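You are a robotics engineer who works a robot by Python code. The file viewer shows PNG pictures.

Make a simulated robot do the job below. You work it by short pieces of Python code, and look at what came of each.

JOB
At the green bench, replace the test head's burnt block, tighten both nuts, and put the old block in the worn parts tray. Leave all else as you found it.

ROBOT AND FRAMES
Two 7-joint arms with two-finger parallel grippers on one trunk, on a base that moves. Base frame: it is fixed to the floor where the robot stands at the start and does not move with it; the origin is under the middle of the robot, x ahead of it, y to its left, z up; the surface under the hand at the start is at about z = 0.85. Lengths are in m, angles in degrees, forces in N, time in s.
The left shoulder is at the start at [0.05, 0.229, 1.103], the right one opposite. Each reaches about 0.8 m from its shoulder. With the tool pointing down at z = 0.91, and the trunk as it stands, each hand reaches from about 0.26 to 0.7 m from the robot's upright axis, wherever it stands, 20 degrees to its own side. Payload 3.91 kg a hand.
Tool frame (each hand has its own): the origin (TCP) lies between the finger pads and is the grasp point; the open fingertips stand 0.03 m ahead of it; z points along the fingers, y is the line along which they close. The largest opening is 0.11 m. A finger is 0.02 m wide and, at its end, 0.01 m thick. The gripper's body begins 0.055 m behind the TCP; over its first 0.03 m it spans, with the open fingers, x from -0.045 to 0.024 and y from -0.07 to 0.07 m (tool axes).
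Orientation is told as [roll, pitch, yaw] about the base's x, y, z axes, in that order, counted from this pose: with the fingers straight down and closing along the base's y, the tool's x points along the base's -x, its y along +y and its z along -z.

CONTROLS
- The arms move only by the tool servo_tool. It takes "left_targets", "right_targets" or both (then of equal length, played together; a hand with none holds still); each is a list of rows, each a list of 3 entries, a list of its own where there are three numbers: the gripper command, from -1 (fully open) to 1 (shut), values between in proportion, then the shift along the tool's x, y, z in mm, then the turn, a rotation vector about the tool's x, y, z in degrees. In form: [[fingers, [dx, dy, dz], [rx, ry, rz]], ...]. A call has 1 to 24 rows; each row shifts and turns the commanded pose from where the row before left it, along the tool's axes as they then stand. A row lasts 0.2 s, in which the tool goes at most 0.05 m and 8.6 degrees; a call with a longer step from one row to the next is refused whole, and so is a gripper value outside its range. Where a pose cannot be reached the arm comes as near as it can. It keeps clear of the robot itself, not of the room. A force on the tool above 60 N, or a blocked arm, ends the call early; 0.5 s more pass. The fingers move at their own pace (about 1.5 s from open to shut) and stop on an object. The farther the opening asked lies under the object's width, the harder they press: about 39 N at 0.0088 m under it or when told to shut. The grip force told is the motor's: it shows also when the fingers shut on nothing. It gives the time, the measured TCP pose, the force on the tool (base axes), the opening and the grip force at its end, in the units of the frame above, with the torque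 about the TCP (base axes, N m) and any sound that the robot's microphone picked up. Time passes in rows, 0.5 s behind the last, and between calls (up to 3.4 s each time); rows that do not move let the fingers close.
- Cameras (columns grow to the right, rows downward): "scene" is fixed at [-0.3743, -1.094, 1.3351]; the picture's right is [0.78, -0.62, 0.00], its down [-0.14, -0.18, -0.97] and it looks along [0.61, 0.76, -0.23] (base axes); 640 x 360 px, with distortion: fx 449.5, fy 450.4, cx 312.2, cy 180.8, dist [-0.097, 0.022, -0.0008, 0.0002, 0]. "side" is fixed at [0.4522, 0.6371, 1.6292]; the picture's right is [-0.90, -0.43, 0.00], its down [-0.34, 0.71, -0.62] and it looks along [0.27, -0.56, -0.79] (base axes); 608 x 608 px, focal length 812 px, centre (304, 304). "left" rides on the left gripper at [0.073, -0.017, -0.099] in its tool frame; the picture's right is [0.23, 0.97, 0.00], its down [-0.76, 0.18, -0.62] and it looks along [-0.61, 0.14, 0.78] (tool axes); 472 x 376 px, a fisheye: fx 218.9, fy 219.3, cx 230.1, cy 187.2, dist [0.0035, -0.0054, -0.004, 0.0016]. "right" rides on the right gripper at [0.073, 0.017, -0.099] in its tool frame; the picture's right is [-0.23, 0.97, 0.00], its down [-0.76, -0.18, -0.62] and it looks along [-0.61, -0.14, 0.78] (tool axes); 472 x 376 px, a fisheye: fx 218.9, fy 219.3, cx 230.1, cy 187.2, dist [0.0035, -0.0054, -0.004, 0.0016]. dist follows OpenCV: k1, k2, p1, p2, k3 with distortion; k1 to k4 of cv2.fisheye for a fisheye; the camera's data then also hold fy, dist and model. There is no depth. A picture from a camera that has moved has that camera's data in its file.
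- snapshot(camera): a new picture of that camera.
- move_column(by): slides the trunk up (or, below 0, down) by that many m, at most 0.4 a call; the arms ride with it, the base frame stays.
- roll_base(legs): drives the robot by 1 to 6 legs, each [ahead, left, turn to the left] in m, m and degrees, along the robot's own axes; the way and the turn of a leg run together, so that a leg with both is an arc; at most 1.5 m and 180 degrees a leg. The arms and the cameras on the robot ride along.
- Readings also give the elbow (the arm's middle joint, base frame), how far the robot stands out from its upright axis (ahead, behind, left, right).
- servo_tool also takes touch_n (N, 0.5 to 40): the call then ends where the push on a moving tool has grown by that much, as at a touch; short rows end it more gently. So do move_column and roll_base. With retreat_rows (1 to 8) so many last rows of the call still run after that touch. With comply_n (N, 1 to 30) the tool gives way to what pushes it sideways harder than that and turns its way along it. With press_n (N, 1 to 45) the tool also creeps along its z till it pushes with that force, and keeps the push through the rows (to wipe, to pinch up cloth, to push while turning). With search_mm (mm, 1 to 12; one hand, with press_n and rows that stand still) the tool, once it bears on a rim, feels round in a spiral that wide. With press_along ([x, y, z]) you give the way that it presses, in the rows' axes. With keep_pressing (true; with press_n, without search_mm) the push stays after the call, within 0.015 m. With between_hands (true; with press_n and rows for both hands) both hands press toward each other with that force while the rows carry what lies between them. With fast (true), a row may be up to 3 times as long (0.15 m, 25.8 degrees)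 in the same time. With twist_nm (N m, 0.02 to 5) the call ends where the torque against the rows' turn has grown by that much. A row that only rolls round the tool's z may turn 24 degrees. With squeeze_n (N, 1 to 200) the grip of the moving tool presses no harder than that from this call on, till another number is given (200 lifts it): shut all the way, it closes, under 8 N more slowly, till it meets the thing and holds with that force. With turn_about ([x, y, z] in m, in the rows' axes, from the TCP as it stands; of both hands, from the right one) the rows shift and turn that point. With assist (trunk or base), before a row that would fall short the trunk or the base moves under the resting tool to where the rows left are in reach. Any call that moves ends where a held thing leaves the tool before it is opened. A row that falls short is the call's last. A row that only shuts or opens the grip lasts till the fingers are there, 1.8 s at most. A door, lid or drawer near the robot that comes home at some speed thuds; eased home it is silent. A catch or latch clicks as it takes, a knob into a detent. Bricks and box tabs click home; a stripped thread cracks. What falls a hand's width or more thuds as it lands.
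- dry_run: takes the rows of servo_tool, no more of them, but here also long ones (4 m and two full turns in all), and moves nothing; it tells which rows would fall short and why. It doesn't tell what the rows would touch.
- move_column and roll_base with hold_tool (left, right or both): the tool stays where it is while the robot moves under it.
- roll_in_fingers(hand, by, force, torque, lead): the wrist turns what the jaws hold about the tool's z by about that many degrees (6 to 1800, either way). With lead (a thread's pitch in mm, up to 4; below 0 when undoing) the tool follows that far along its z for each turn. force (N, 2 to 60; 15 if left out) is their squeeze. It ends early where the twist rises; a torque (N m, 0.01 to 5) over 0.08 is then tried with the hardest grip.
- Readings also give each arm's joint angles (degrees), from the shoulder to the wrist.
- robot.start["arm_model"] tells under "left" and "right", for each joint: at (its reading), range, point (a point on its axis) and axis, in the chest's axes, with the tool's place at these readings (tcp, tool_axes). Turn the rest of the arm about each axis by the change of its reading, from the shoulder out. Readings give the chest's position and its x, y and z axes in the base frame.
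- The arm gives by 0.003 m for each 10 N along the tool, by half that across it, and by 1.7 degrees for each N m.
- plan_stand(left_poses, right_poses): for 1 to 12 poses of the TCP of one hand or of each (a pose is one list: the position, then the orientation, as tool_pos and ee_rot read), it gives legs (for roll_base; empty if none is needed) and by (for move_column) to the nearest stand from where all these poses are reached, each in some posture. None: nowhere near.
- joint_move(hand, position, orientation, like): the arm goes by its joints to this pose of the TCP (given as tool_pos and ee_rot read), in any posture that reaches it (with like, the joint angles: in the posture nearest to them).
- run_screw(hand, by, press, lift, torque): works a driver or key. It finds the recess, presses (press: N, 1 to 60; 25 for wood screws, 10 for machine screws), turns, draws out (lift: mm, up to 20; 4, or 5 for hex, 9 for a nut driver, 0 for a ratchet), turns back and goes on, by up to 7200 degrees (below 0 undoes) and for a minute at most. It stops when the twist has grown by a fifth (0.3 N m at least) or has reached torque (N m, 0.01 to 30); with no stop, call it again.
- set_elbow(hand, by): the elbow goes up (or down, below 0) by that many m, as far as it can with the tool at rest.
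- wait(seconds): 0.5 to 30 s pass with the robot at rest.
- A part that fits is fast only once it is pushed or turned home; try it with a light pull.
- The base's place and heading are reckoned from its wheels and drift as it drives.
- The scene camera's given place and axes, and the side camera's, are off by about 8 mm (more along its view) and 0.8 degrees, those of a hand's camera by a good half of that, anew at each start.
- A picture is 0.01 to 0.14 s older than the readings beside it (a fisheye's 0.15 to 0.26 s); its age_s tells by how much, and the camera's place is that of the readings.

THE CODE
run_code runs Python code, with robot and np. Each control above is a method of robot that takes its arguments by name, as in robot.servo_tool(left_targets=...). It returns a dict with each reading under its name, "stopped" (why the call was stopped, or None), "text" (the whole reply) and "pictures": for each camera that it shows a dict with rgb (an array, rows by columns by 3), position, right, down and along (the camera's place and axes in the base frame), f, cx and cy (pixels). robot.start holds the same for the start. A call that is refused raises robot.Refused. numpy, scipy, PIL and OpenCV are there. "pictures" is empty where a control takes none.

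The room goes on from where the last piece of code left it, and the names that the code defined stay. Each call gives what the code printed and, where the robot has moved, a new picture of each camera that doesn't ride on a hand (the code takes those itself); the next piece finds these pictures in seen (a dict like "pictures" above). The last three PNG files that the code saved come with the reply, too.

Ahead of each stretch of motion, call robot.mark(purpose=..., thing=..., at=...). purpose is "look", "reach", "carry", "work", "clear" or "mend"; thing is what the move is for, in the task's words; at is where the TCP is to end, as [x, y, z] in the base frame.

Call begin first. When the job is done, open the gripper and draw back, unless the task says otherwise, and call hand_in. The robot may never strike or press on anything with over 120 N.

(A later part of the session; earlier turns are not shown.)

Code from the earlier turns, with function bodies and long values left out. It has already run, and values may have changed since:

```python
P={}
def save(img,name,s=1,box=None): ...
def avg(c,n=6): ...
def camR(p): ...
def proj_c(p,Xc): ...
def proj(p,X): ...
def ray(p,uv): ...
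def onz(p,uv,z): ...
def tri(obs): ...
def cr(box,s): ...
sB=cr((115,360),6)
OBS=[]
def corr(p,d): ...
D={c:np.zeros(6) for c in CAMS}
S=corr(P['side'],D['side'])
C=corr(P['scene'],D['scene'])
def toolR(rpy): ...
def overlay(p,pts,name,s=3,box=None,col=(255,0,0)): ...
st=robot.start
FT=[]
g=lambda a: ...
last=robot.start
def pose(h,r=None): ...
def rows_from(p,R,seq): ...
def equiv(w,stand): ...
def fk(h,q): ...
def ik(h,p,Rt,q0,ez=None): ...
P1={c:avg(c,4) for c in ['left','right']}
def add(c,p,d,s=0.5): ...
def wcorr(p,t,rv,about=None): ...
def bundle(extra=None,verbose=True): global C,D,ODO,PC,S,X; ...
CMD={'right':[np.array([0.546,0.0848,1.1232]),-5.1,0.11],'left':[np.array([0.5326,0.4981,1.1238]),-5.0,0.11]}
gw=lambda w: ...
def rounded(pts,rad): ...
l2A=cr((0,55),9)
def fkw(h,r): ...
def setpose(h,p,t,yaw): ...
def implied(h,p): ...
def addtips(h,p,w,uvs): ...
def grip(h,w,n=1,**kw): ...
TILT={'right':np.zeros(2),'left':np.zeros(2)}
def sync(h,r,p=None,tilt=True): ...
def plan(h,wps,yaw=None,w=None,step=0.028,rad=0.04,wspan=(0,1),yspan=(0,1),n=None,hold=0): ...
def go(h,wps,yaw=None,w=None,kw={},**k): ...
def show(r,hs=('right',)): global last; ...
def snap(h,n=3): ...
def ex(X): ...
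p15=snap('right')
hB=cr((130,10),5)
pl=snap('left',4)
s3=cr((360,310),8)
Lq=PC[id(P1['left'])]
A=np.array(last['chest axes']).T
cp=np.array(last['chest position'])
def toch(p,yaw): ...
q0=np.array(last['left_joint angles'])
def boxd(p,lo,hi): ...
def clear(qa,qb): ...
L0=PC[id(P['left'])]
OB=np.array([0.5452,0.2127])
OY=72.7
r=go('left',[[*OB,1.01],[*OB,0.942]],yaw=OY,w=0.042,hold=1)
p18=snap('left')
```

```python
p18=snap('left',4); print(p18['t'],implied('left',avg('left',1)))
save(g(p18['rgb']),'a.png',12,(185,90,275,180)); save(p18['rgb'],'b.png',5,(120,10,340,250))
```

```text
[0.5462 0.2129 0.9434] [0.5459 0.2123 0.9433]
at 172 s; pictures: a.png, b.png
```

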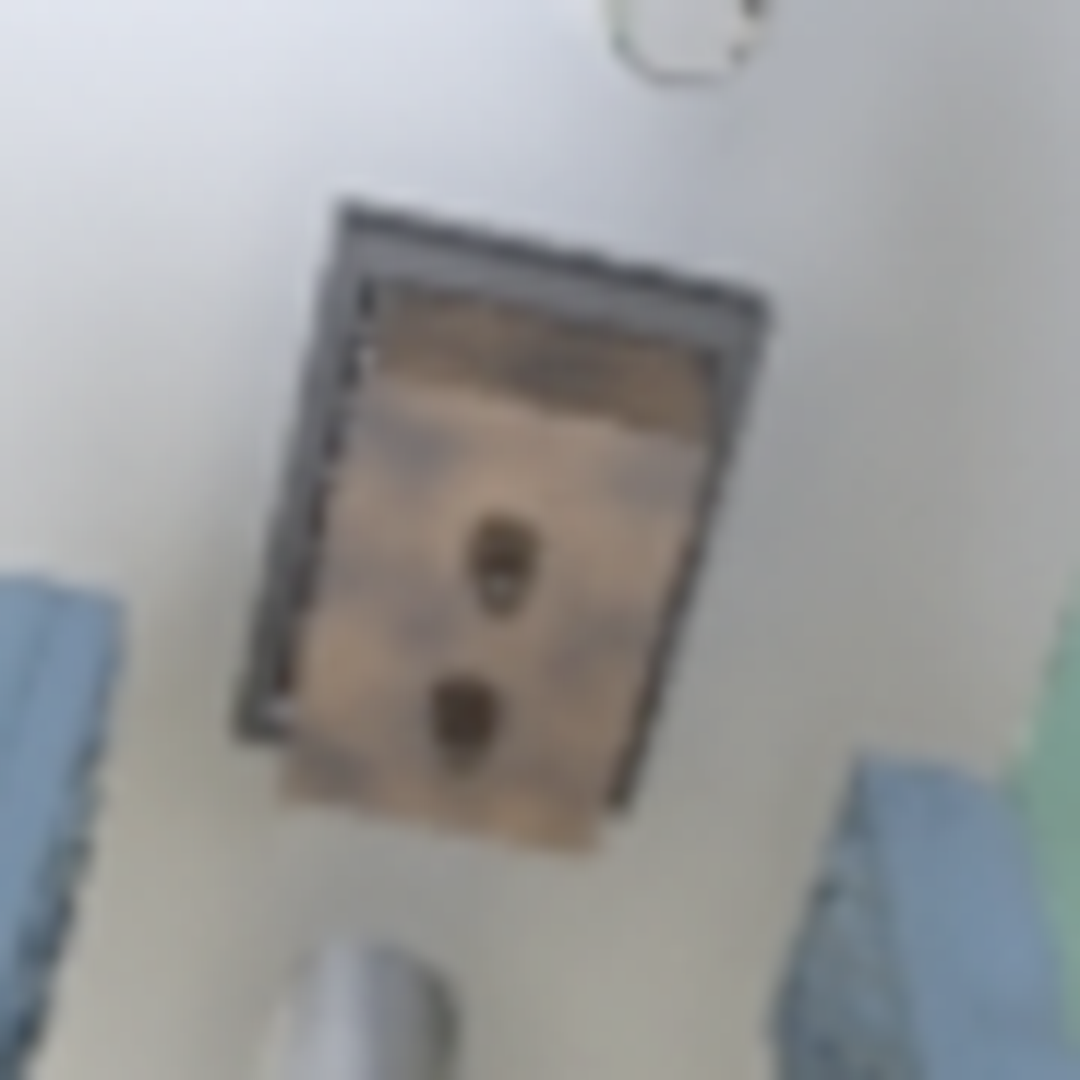

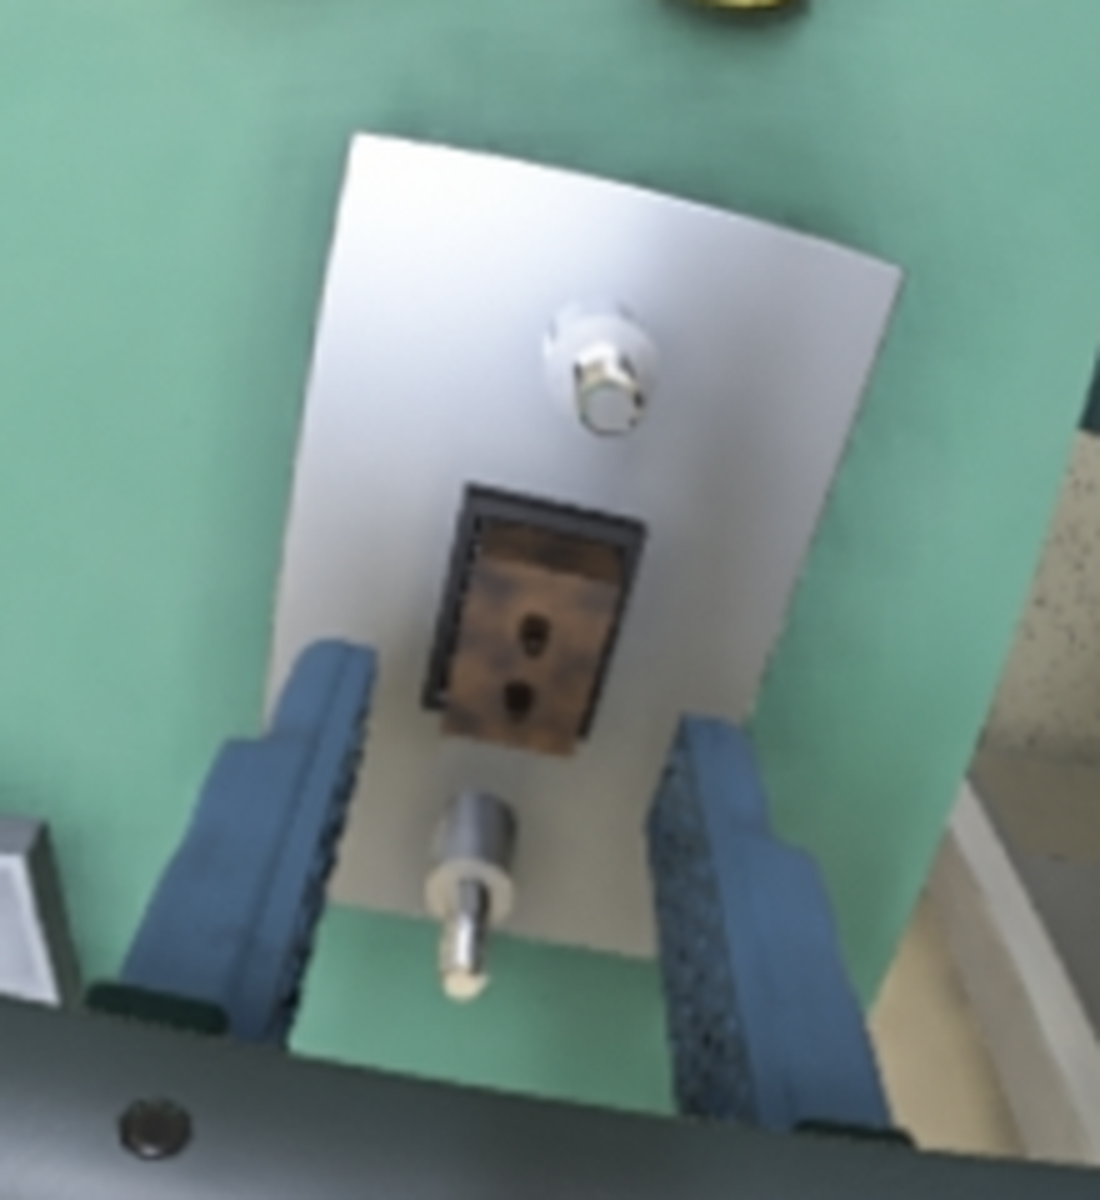

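```python
hC=cr((120,10),5); hD=cr((185,90),12)
add('left',p18,{'baseFR':hC(354,131),'baseNR':hC(905,268),'trayNR':hC(26,853),'studR':hC(610,409),'studL':hC(462,987),
 'oFR':hD(364,372),'oNR':hD(708,443),'oNL':hD(597,859),'oFL':hD(276,799),'sNR':hD(772,322),'sNL':hD(629,814),'sFL':hD(228,740),'sFR':hD(335,225)})
add('side',P['side'],{'oFR':s3(404,820),'oNR':s3(533,918),'oNL':s3(381,1079),'oFL':s3(250,975),'sNR':s3(569,972),'sNL':s3(368,1176),'sFL':s3(193,1035),'studR':s3(641,611)})
add('left',P1['left'],{'studR':l2A(407,326),'sNR':l2A(622,237),'sNL':l2A(766,277)},1.0)
OBS[:]=[o for o in OBS if o[0]!='sFR']
add('right',p15,{'studR':hB(589,954),'studL':hB(423,353),'baseNL':hB(131,229),'baseFL':hB(693,84),'baseNR':hB(398,934)})
for (sx,sy),uv in {(1,-1):hD(127,598),(1,1):hD(857,755),(-1,1):hD(770,1020)}.items(): FT.append(('left',p18,p18['t']+p18['R']@np.array([sx*.0095,sy*(.021+.0016),.03]),uv))
ex0=ex
def ex1(X):
    r=ex0(X)
    for g_ in [['oFR','oNR','oNL','oFL'],['sNR','sNL','sFL'],['studL','studR']]:
        z=np.array([X[n][2] for n in g_]); r+=list((z-z.mean())/0.0002)
    return r
bundle(ex1)
oc=np.mean([X[k] for k in ['oFR','oNR','oNL','oFL']],0); scn=(X['sNR']+X['sFL'])/2
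print('old',oc,'seat',scn,'studs',(X['studL']+X['studR'])/2,'base',np.mean([X[k] for k in ['baseNR','baseNL','baseFL','baseFR']],0))
hd=lambda a,b:np.degrees(np.arctan2(*(X[a]-X[b])[[1,0]]))
print(hd('baseNL','baseNR'),hd('baseFL','baseFR'),hd('studL','studR'),hd('sNL','sNR'),hd('oNL','oNR'),hd('oFL','oFR'))
print('shift',(PC[id(p18)]['position']-corr(p18,D['left'])['position'])*1000)
q=corr(p18,D['left']); print(np.mean([onz(q,hD(*u),oc[2]) for u in [(364,372),(708,443),(597,859),(276,799)]],0))
```

```text
scene [-1.3698 -1.8166  4.5024] [-0.2638 -0.1724  0.0075]
side [ 0.6702  1.3552 -0.2624] [ 0.5168 -0.4225 -0.1156]
left [ 4.8262 -0.1302 -7.0034] [ 0.1437  0.1168 -0.2039]
right [-1.8052 -1.4887  6.0713] [-0.0221  0.056   0.1176]
odo [0.0014 0.0017 0.0004]
barFL [0.5828 0.2678 0.9009] [0.4 0.5 0.5]
barFR [0.5455 0.1463 0.9011] [0.5 0.5 0.5]
barNL [0.5458 0.2791 0.9011] [0.4 0.4 0.5]
barNR [0.5073 0.1576 0.9006] [0.3 0.3 0.5]
baseFL [0.6101 0.2703 0.8689] [0.4 0.4 0.5]
baseFR [0.5657 0.1278 0.8688] [0.3 0.3 0.5]
baseNL [0.5248 0.2972 0.8687] [0.4 0.4 0.5]
baseNR [0.4806 0.1543 0.8686] [0.3 0.3 0.5]
blkNL [0.7242 0.3181 0.8774] [0.9 0.8 1.5]
cardR [ 0.765  -0.0575  0.8525] [1.5 1.5 2. ]
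corner [ 0.3734 -0.161   0.8474] [1.2 1.5 2. ]
hole [0.5455 0.2129 0.9011] [0.3 0.3 0.4]
nutL [0.5598 0.2582 0.9165] [0.3 0.4 0.5]
nutR [0.5308 0.1671 0.9163] [0.3 0.4 0.6]
oFL [0.5606 0.2247 0.8907] [0.4 0.5 0.6]
oFR [0.5512 0.194  0.8907] [0.4 0.4 0.6]
oNL [0.5391 0.2313 0.8907] [0.4 0.5 0.6]
oNR [0.5301 0.2005 0.8907] [0.4 0.5 0.6]
redFL [ 0.6047 -0.0594  0.8895] [0.9 1.  1.2]
redFR [ 0.5894 -0.1462  0.8895] [1.1 1.2 1.2]
redNL [ 0.4672 -0.0336  0.8894] [0.8 0.9 1.2]
redNR [ 0.4531 -0.1214  0.8893] [0.9 1.1 1.2]
sFL [0.5659 0.2279 0.876 ] [0.4 0.5 0.7]
sNL [0.537  0.2368 0.876 ] [0.4 0.5 0.7]
sNR [0.5247 0.1976 0.876 ] [0.4 0.5 0.7]
studL [0.5595 0.2589 0.9157] [0.4 0.4 0.6]
studR [0.5311 0.1665 0.9156] [0.3 0.4 0.6]
trayFL [0.8122 0.3476 0.8644] [1.1 0.9 0.8]
trayNL [0.6831 0.3697 0.8645] [0.7 0.6 0.8]
trayNR [0.6649 0.2612 0.8642] [0.5 0.4 0.7]
rms 0.7876899572180514 [('barNR', 'right', array([1.8, 0.3])), ('barNL', 'left', array([-1.5,  0.8])), ('baseNR', 'right', array([0.4, 2. ])), ('baseFL', 'right', array([-0.3, -1.4])), ('baseFR', 'right', array([1.1, 0.6])), ('barNR', 'right', array([0.4, 1.4])), ('trayNR', 'right', array([ 1.1, -1.1]))]
tips [-0.5 -0.  -0.6  0.3  0.2  0.1 -0.   0.1  0.2 -0.1 -0.1 -0.5  0.  -0.5  0.2 -0.   0.1 -0.3 -0.5 -0.4 -0.1  0.2 -1.2 -0.5  1.3 -0.3  1.  -1. ]
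old [0.5453 0.2126 0.8907] seat [0.5453 0.2127 0.876 ] studs [0.5453 0.2127 0.9157] base [0.5453 0.2124 0.8688]
72.80254348036995 72.68010647794726 72.9383263524587 72.60002580801503 73.67292571317113 73.07160946796807
shift [-0.0015  0.4368 -0.3092]
[0.5454 0.2123 0.8907]
at 172 s; pictures: none, as the robot has not moved
```

```python
OB=np.array([0.5453,0.2126]); OY=72.8
CMD['left'][0]=np.array([0.5457,0.213,0.9426]); CMD['left'][1]=72.65
RT=np.array([0.522,-0.087])
rows,_=plan('left',[[*OB,0.91]],yaw=OY); 
seq=[(0,np.array(p_),toolR([0,0,y_])) for p_,y_ in [([*OB,0.91],OY),([*OB,0.985],OY),([*RT,0.97],OY),([*RT,0.89],OY),([*RT,0.97],OY),([0.736,0.304,0.97],-9.6),([0.736,0.304,0.895],-9.6),([0.736,0.304,0.98],-9.6),([*OB,0.98],OY),([*OB,0.91],OY)]]
print(robot.dry_run(left_targets=rows_from(CMD['left'][0],toolR([0,0,72.65]),seq))['text'])
r=go('left',[[*OB,0.910]],yaw=OY,w=0.034,step=0.012,hold=1)
assert abs(r['left_ft_force'][2])<3
r=grip('left',0,3)
p19=snap('left'); r19=r; print(p19['t'])
save(g(p19['rgb']),'a.png',5,(120,10,340,250))
```

```text
every row is in reach
time: 173.2 | left_tool_pos: [0.5446, 0.2142, 0.9094] | left_ee_rot: [-0.1, 0.0, 72.6] | left_ft_force: [1.1, -0.2, 0.6] | left_ft_torque: [-0.01, -0.04, -0.01] | left_width: 0.0353 | left_grasp_force: 0.1 | left_joint angles: [98.6, 39.5, -100.6, 113.7, 94.0, -82.8, 151.0] | left joints allow a turn about the tool's z of: [320.0, -20.0]
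rows 5 aim [array([0.5453, 0.2126, 0.91  ]), 72.8, 0.034] err mm [-0.7  1.6 -0.6] [-0.3  1.  -0.7]
time: 174.4 | left_tool_pos: [0.5447, 0.2141, 0.9092] | left_ee_rot: [-0.1, -0.1, 72.6] | left_ft_force: [0.6, 0.1, -0.4] | left_mean force: [0.21, -0.08, 0.32] | left_ft_torque: [0.01, -0.01, -0.02] | left_width: 0.0206 | left_grasp_force: 39.0 | left_joint angles: [98.6, 39.5, -100.6, 113.7, 93.9, -82.8, 151.0] | left joints allow a turn about the tool's z of: [320.0, -20.0]
[0.5451 0.2129 0.9093]
at 174 s; pictures: scene, side, a.png
```

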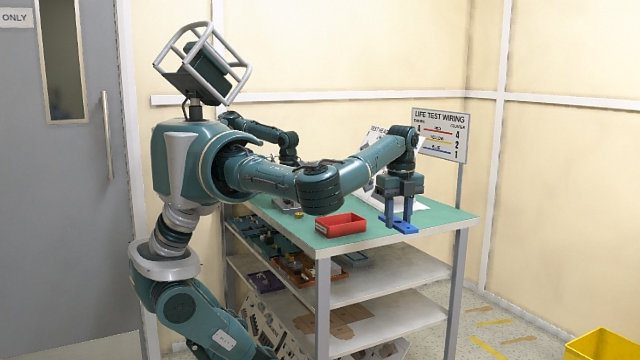

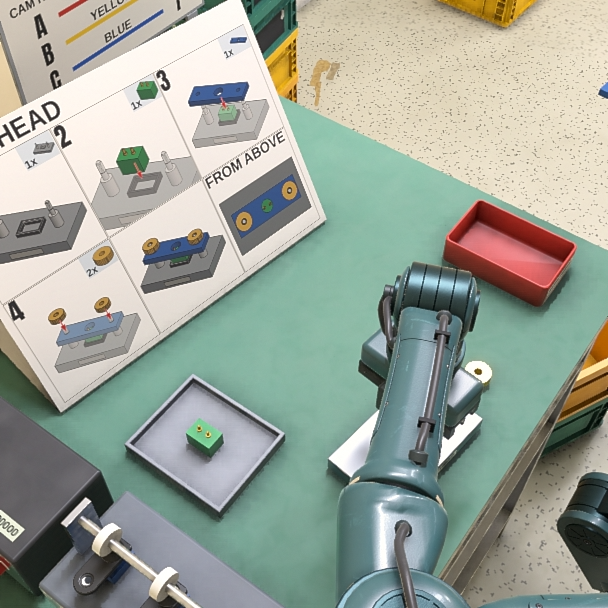

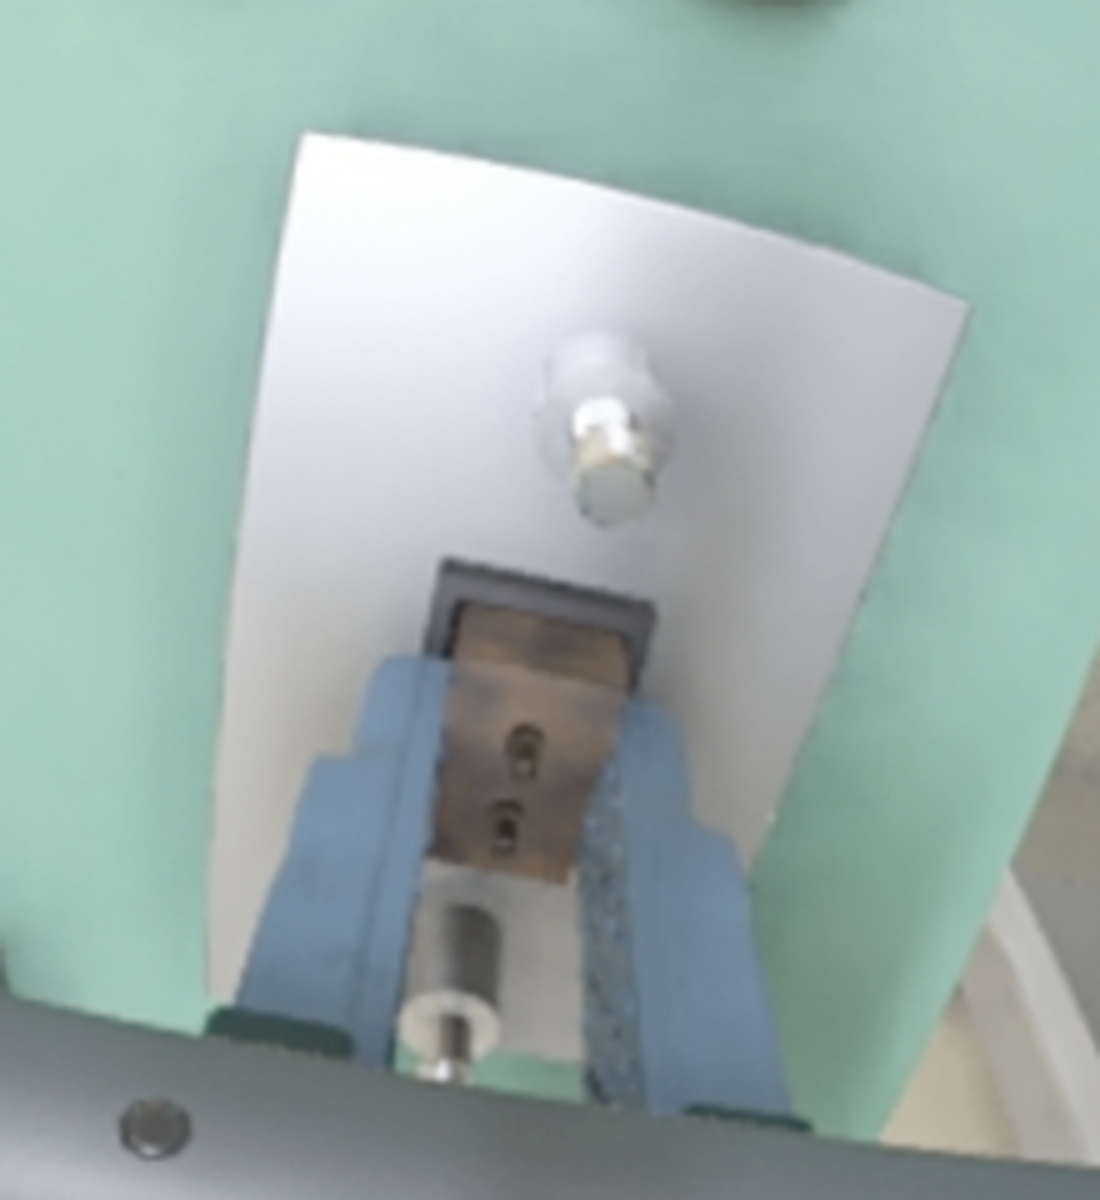

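```python
CMD['left'][0]=np.array([0.5451,0.2129,0.9095])
robot.mark(purpose='carry',thing='old block',at=[*RT,0.893])
c=CMD['left'][0]
r=go('left',[[c[0],c[1],0.988],[*RT,0.975],[*RT,0.901]],rad=0.028,step=0.032)
assert not r['stopped'] and r['left_width']>0.015
r=go('left',[[*RT,0.888]],step=0.003,kw=dict(touch_n=2.5))
p20=snap('left')
save(g(p20['rgb']),'a.png',2.5)
```

```text
time: 177.9 | left_tool_pos: [0.5233, -0.0883, 0.8998] | left_ee_rot: [-0.1, 0.0, 72.6] | left_ft_force: [-0.4, 0.3, -0.2] | left_ft_torque: [0.01, -0.02, 0.0] | left_width: 0.0206 | left_grasp_force: 39.2 | left_joint angles: [96.3, -17.1, -100.2, 64.5, 100.6, -81.9, 157.9] | left joints allow a turn about the tool's z of: [330.0, -10.0]
rows 15 aim [array([ 0.522, -0.087,  0.901]), 72.8, 0] err mm [ 1.3 -1.3 -1.2] [ 1.9 -1.  -0.3]
time: 179.4 | left_tool_pos: [0.5231, -0.0877, 0.8936] | left_ee_rot: [-0.1, 0.0, 72.6] | left_ft_force: [1.3, 0.4, 0.3] | left_ft_torque: [0.02, -0.01, -0.01] | left_width: 0.0206 | left_grasp_force: 39.7 | left_joint angles: [95.4, -16.9, -100.6, 64.8, 99.9, -81.4, 158.2] | left joints allow a turn about the tool's z of: [330.0, -10.0] | stopped in row 5 (left hand): the force on the tool changed by as much as was asked; the commanded pose now lies on the row's line, as far along as the tool got
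rows 6 aim [array([ 0.522, -0.087,  0.888]), 72.8, 0] err mm [ 1.1 -0.7  5.6] [1.7 0.5 5.1]
at 179 s; pictures: scene, side, a.png
```

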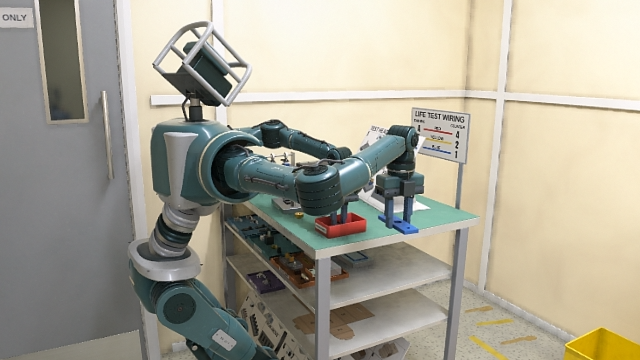

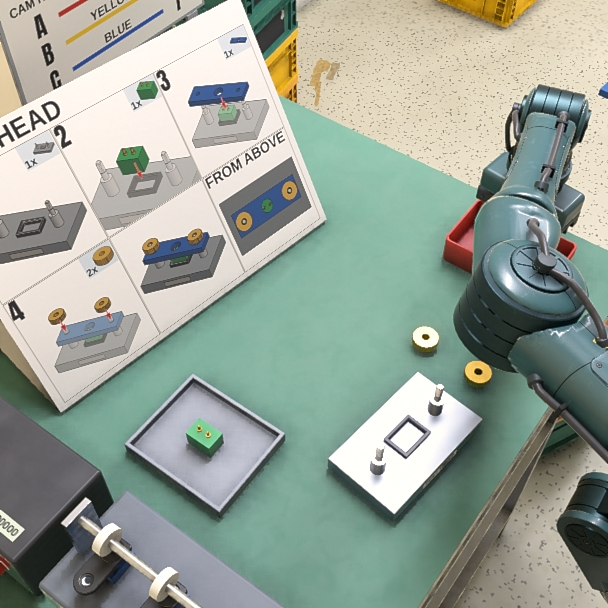

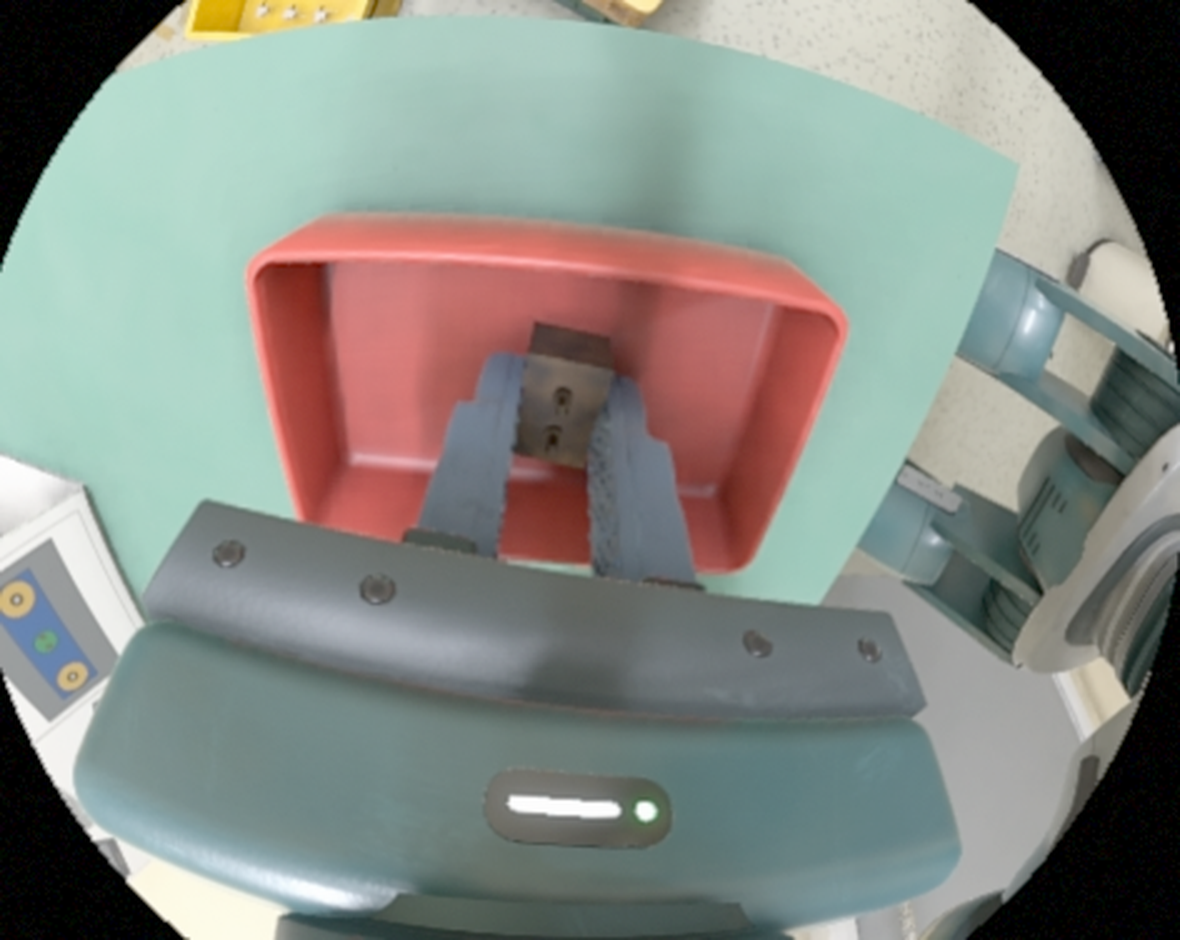

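```python
print(last['left_elbow'],r19['left_elbow'])
print(proj(C,np.array(st['right_elbow'])), proj(C,np.array(st['right_elbow'])-[0,0,.07]))
pc=avg('scene',3)
for z in [0.98,1.0,1.02]:
    q=onz(Lq,np.array([448,274])/2,z); print(q,proj(C,q))
print(tri([(Lq,np.array([433,313])/2),(S,np.array([1,1])*0+[232,640])])[0], tri([(Lq,np.array([409,388])/2),(S,np.array([165,583]))]))
q=[onz(S,sB(*u),0.877) for u in [(506,347),(645,439),(565,531),(425,437)]]; SP=np.mean(q,0); print(SP)
save(g(pc['rgb']),'a.png',10,(240,110,340,200))
```

```text
[0.4793, 0.2075, 1.1248] [0.4667, 0.4986, 1.1374]
[[332.7153 133.9851]] [[332.4495 162.186 ]]
[0.5711 0.5016 0.98  ] [[252.8726 160.0651]]
[0.5617 0.5008 1.    ] [[250.8602 155.6023]]
[0.5523 0.4999 1.02  ] [[248.8259 151.0884]]
[0.5848 0.4985 1.0024] (array([0.6517, 0.4861, 0.9983]), [array([ 0.6, -0.2]), array([ 0.1, -1.1])])
[0.7384 0.3043 0.877 ]
at 179 s; pictures: a.png
```

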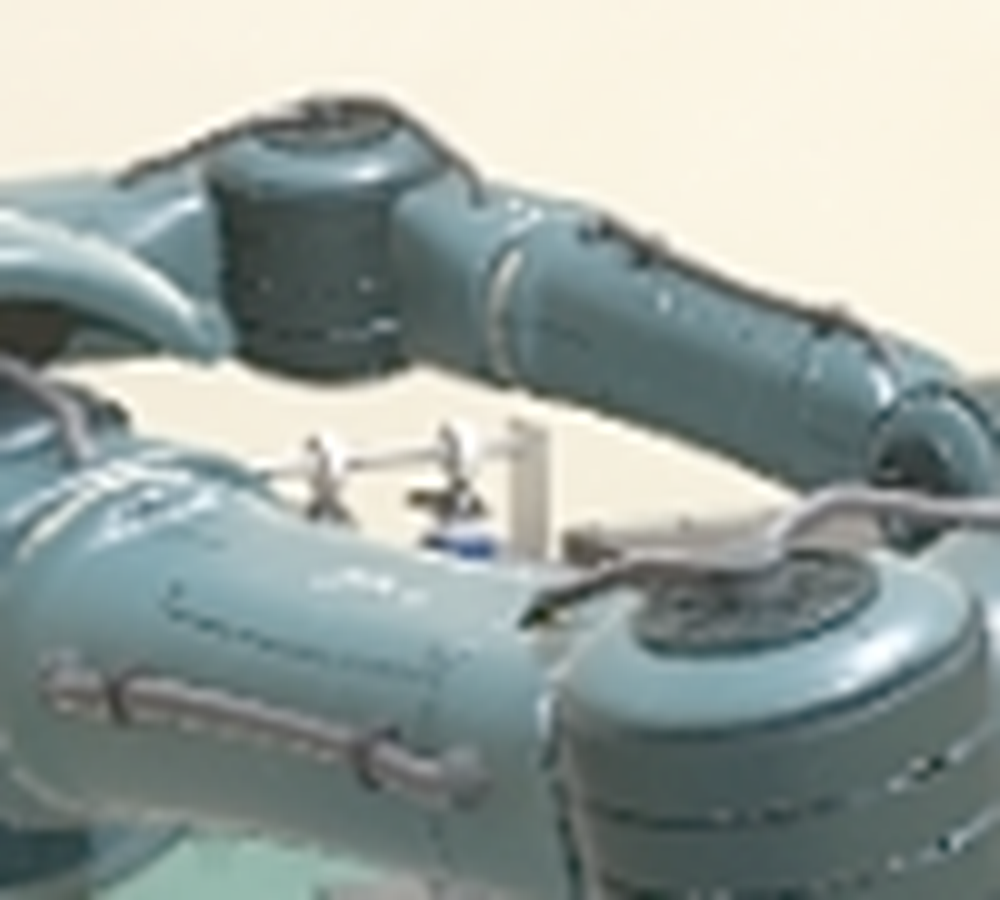

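```python
TILT['left']*=0; c=CMD['left'][0].copy()
robot.mark(purpose='clear',thing='old block',at=[c[0],c[1],0.95])
r=grip('left',0.04)
robot.mark(purpose='reach',thing='new block',at=[SP[0],SP[1],0.896])
r=go('left',[[c[0],c[1],0.975],[*SP[:2],0.975],[*SP[:2],0.93]],yaw=-9.6,rad=0.035,step=0.036,yspan=(0.08,0.93),hold=1)
print(r['left_elbow'])
p21=snap('left',4); print(p21['t'])
save(g(p21['rgb']),'a.png',12,(185,90,275,180)); save(p21['rgb'],'b.png',2.5)
```

```text
time: 180.2 | left_tool_pos: [0.5231, -0.0878, 0.8936] | left_ee_rot: [-0.1, -0.1, 72.6] | left_ft_force: [0.5, 0.2, 0.1] | left_mean force: [-0.04, 0.09, -0.03] | left_ft_torque: [0.0, -0.03, -0.03] | left_width: 0.0395 | left_grasp_force: 0.0 | left_joint angles: [95.4, -16.9, -100.6, 64.8, 99.9, -81.4, 158.2] | left joints allow a turn about the tool's z of: [330.0, -10.0]
time: 184.3 | left_tool_pos: [0.7364, 0.3056, 0.9305] | left_ee_rot: [0.2, -0.1, -9.5] | left_ft_force: [0.3, 1.2, -0.5] | left_ft_torque: [0.0, -0.01, -0.04] | left_width: 0.0395 | left_grasp_force: 0.0 | left_joint angles: [95.2, 32.8, -95.7, 64.6, 95.1, -89.3, 27.0] | left joints allow a turn about the tool's z of: [190.0, -140.0]
rows 18 aim [array([0.7384, 0.3043, 0.93  ]), -9.6, 0.04] err mm [-1.9683  1.2629  0.5   ] [-1.5  0.8  1.1]
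[0.4826, 0.4664, 1.1224]
[0.7365 0.3055 0.9303]
at 184 s; pictures: scene, side, a.png, b.png
```

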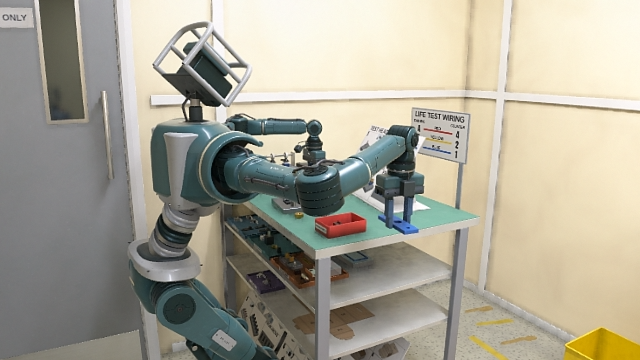

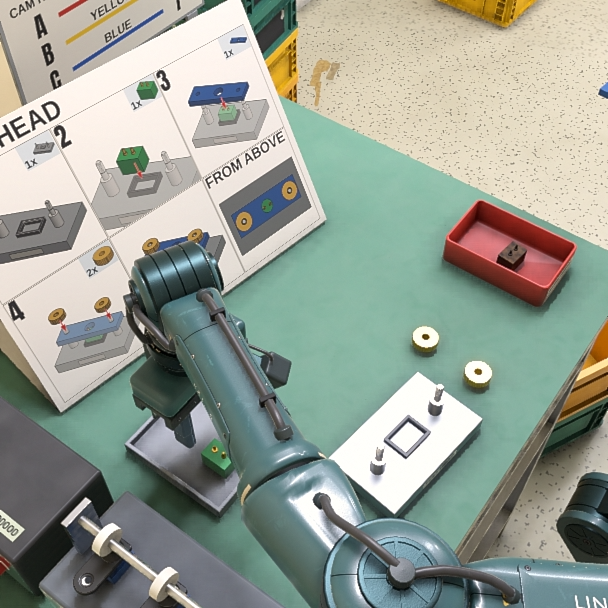

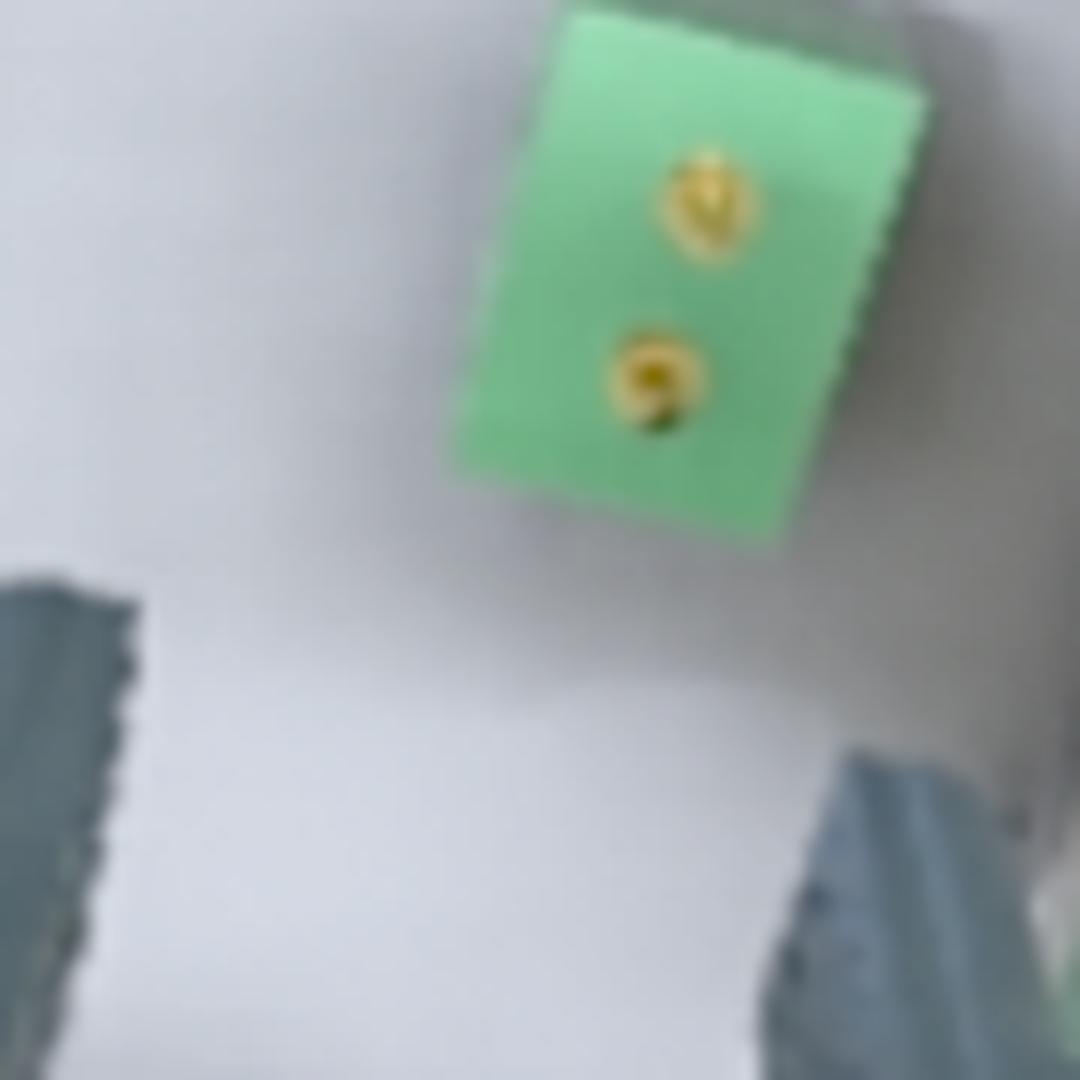

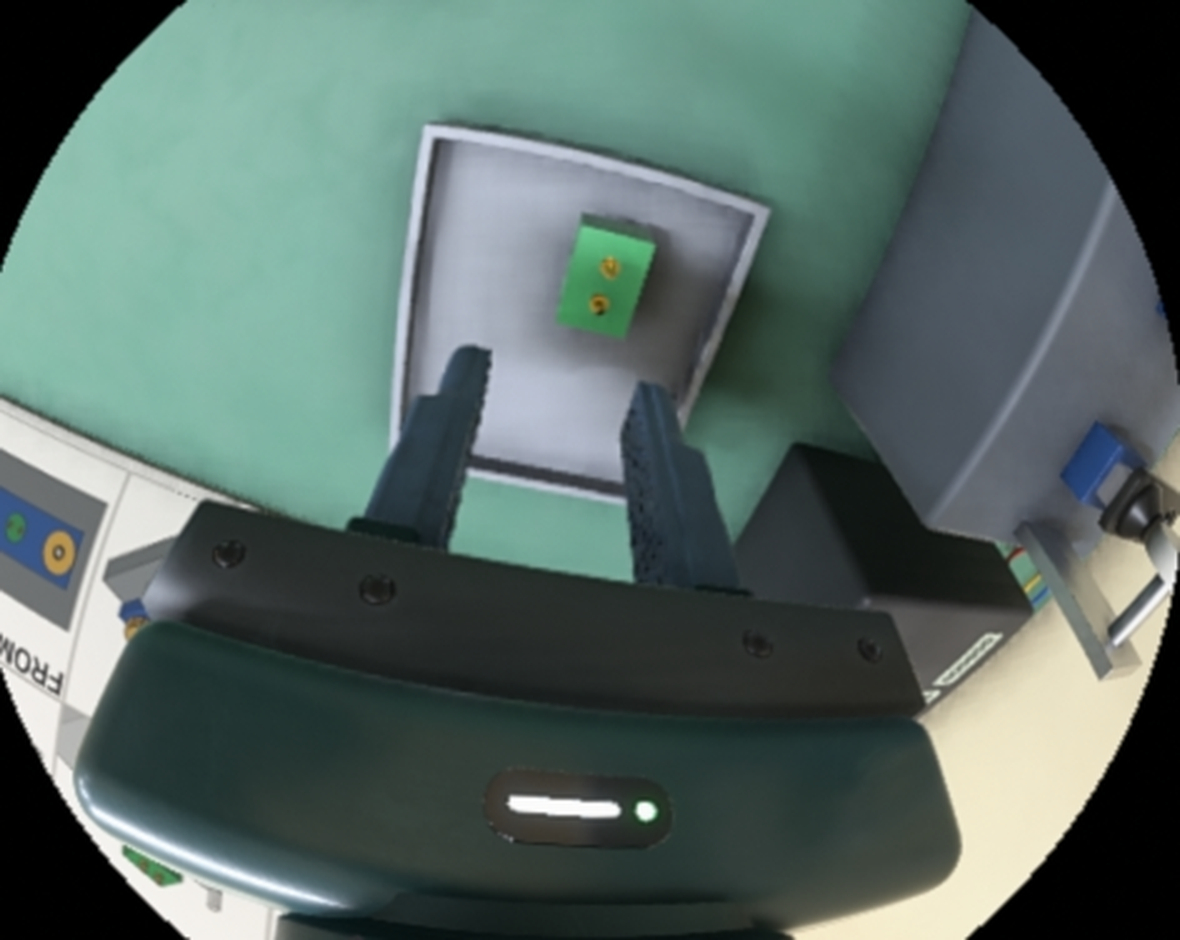

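```python
p22=snap('left',4); ps=avg('side',3); print(p22['t'])
hE=cr((205,70),12)
save(p22['rgb'],'a.png',12,(205,70,285,150)); save(ps['rgb'],'b.png',6,(115,360,295,530))
overlay(corr(p22,D['left']),[X[k] for k in('trayNL','trayNR','trayFL')],'c.png',5,(140,30,330,220))
```

```text
[0.7365 0.3055 0.9303]
at 184 s; pictures: a.png, b.png, c.png
```

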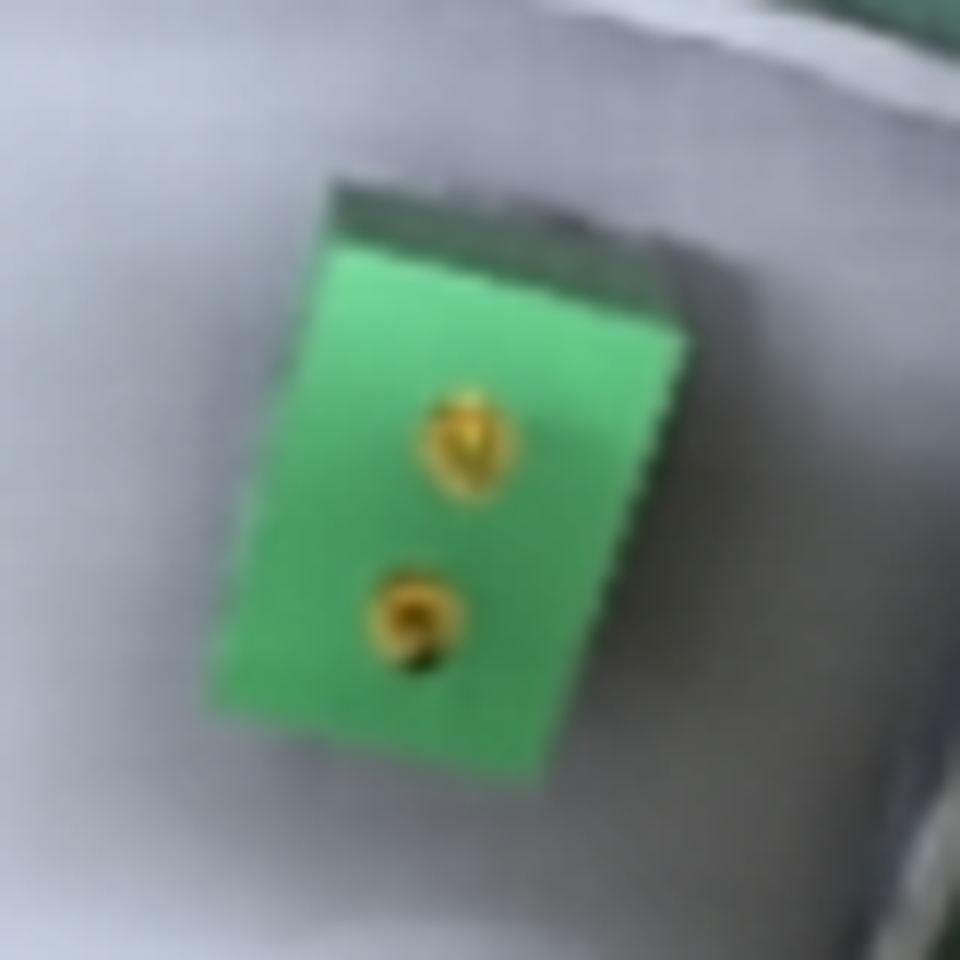

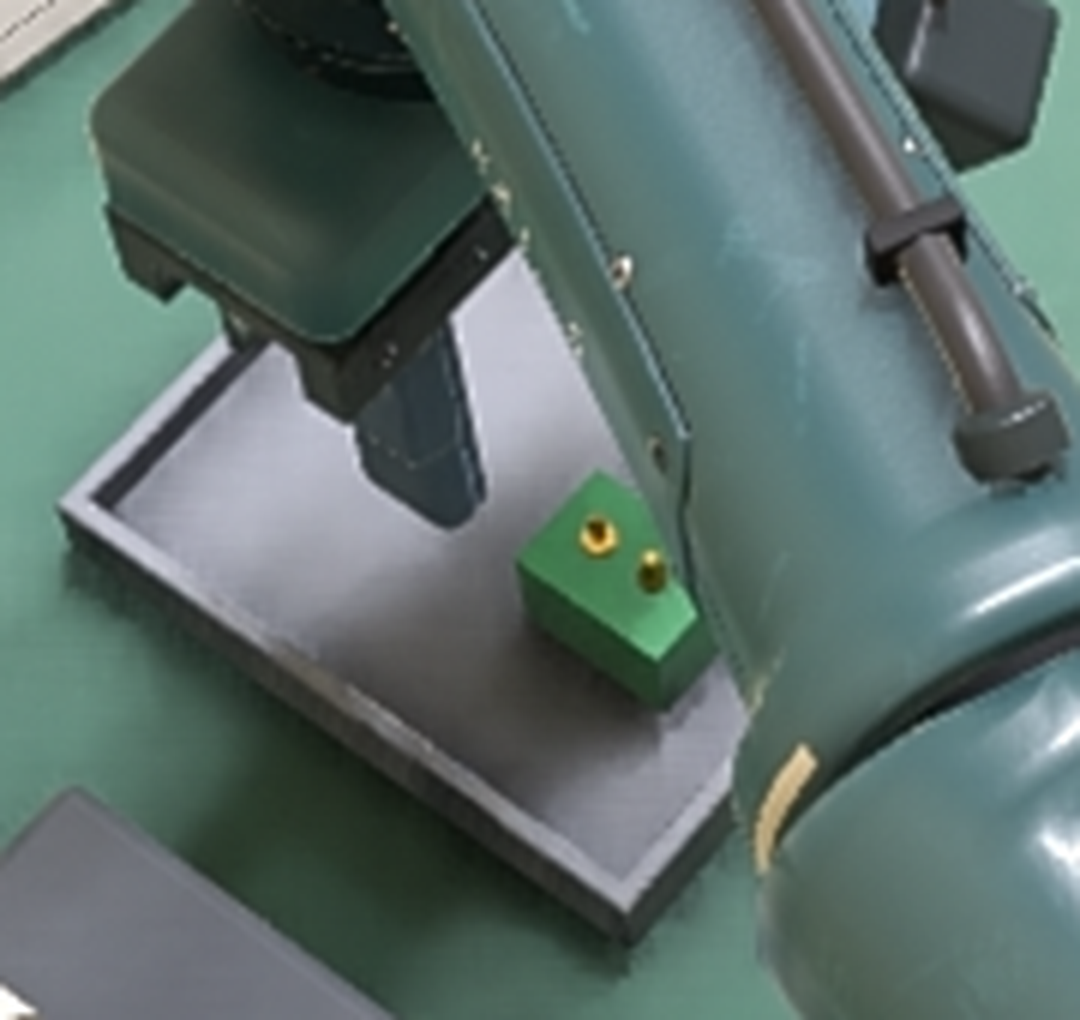

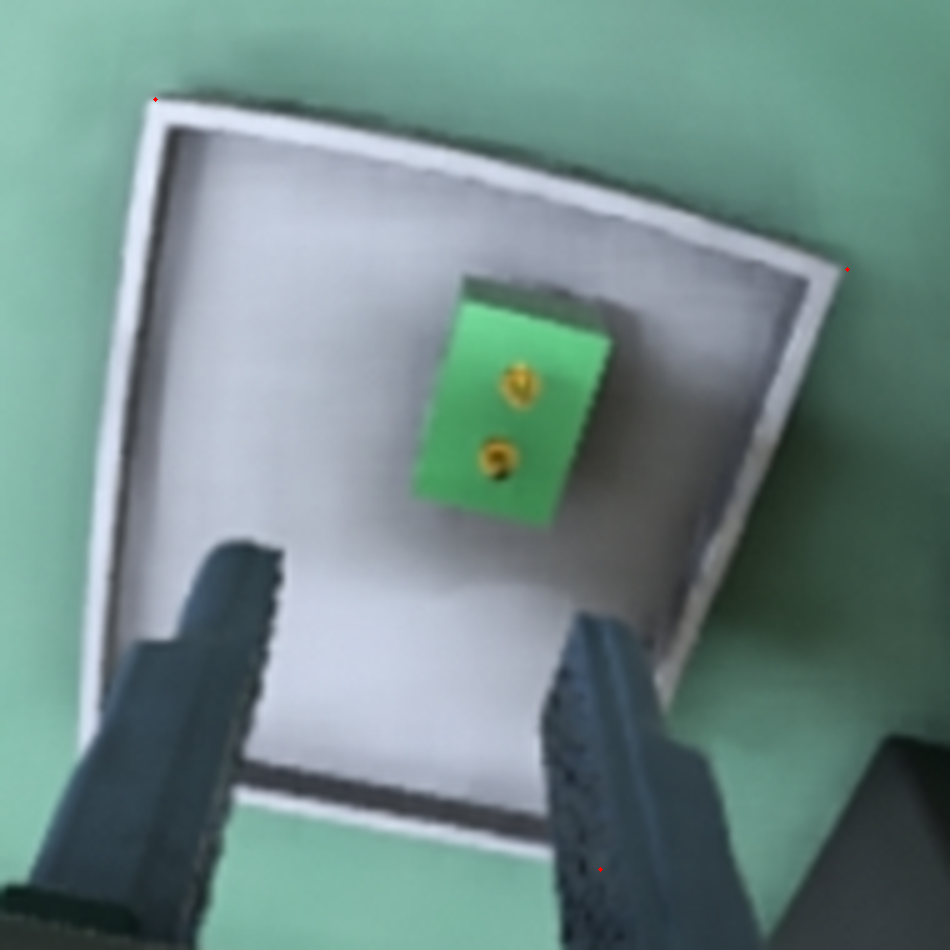

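```python
q=corr(p22,D['left']); uv=[hE(324,238),hE(695,331),hE(541,790),hE(208,712)]
print(tri([(q,uv[1]),(S,sB(656,658))]),tri([(q,uv[2]),(S,sB(516,562))]),tri([(q,uv[3]),(S,sB(598,469))]))
cs=[onz(q,u,0.877) for u in uv]; SP2=np.mean(cs,0)
print(SP2,[np.degrees(np.arctan2(*(cs[i]-cs[i-1])[[1,0]])).round(2) for i in range(4)],[np.linalg.norm(cs[i]-cs[i-1]).round(4) for i in range(4)])
print((onz(S,sB(656,658),.877)+onz(S,sB(598,469),.877))/2)
CMD['left'][0]=np.array([0.7371,0.305,0.9302])
robot.mark(purpose='reach',thing='new block',at=[SP2[0],SP2[1],0.896])
r=go('left',[[*SP2[:2],0.921],[*SP2[:2],0.912]],w=0.036,step=0.012,rad=0.006,hold=1)
p23=snap('left',4); print(p23['t'])
overlay(corr(p23,D['left']),cs+[[*p23['t'][:2],0.877]],'a.png',12,(185,95,275,185))
```

```text
(array([0.6977, 0.3318, 0.8764]), [array([0. , 0.9]), array([0.6, 0.3])]) (array([0.7298, 0.3258, 0.8749]), [array([ 0. , -0.2]), array([-0.1, -0.1])]) (array([0.7265, 0.3034, 0.8736]), [array([-0.,  0.]), array([0., 0.])])
[0.711  0.3173 0.877 ] [np.float64(170.77), np.float64(80.45), np.float64(-10.53), np.float64(-100.25)] [np.float64(0.0324), np.float64(0.0233), np.float64(0.0327), np.float64(0.0225)]
[0.7118 0.3184 0.877 ]
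time: 185.6 | left_tool_pos: [0.7101, 0.3155, 0.9108] | left_ee_rot: [0.2, 0.0, -9.5] | left_ft_force: [-0.4, -0.4, -0.2] | left_ft_torque: [-0.02, -0.04, -0.02] | left_width: 0.037 | left_grasp_force: 0.0 | left_joint angles: [93.6, 38.7, -95.9, 74.6, 93.5, -87.3, 31.2] | left joints allow a turn about the tool's z of: [200.0, -140.0]
rows 6 aim [array([0.711 , 0.3173, 0.912 ]), -9.6, 0.036] err mm [-0.8767 -1.7697 -1.2   ] [-0.5 -0.9 -0.9]
[0.7101 0.3162 0.9111]
at 186 s; pictures: scene, side, a.png
```

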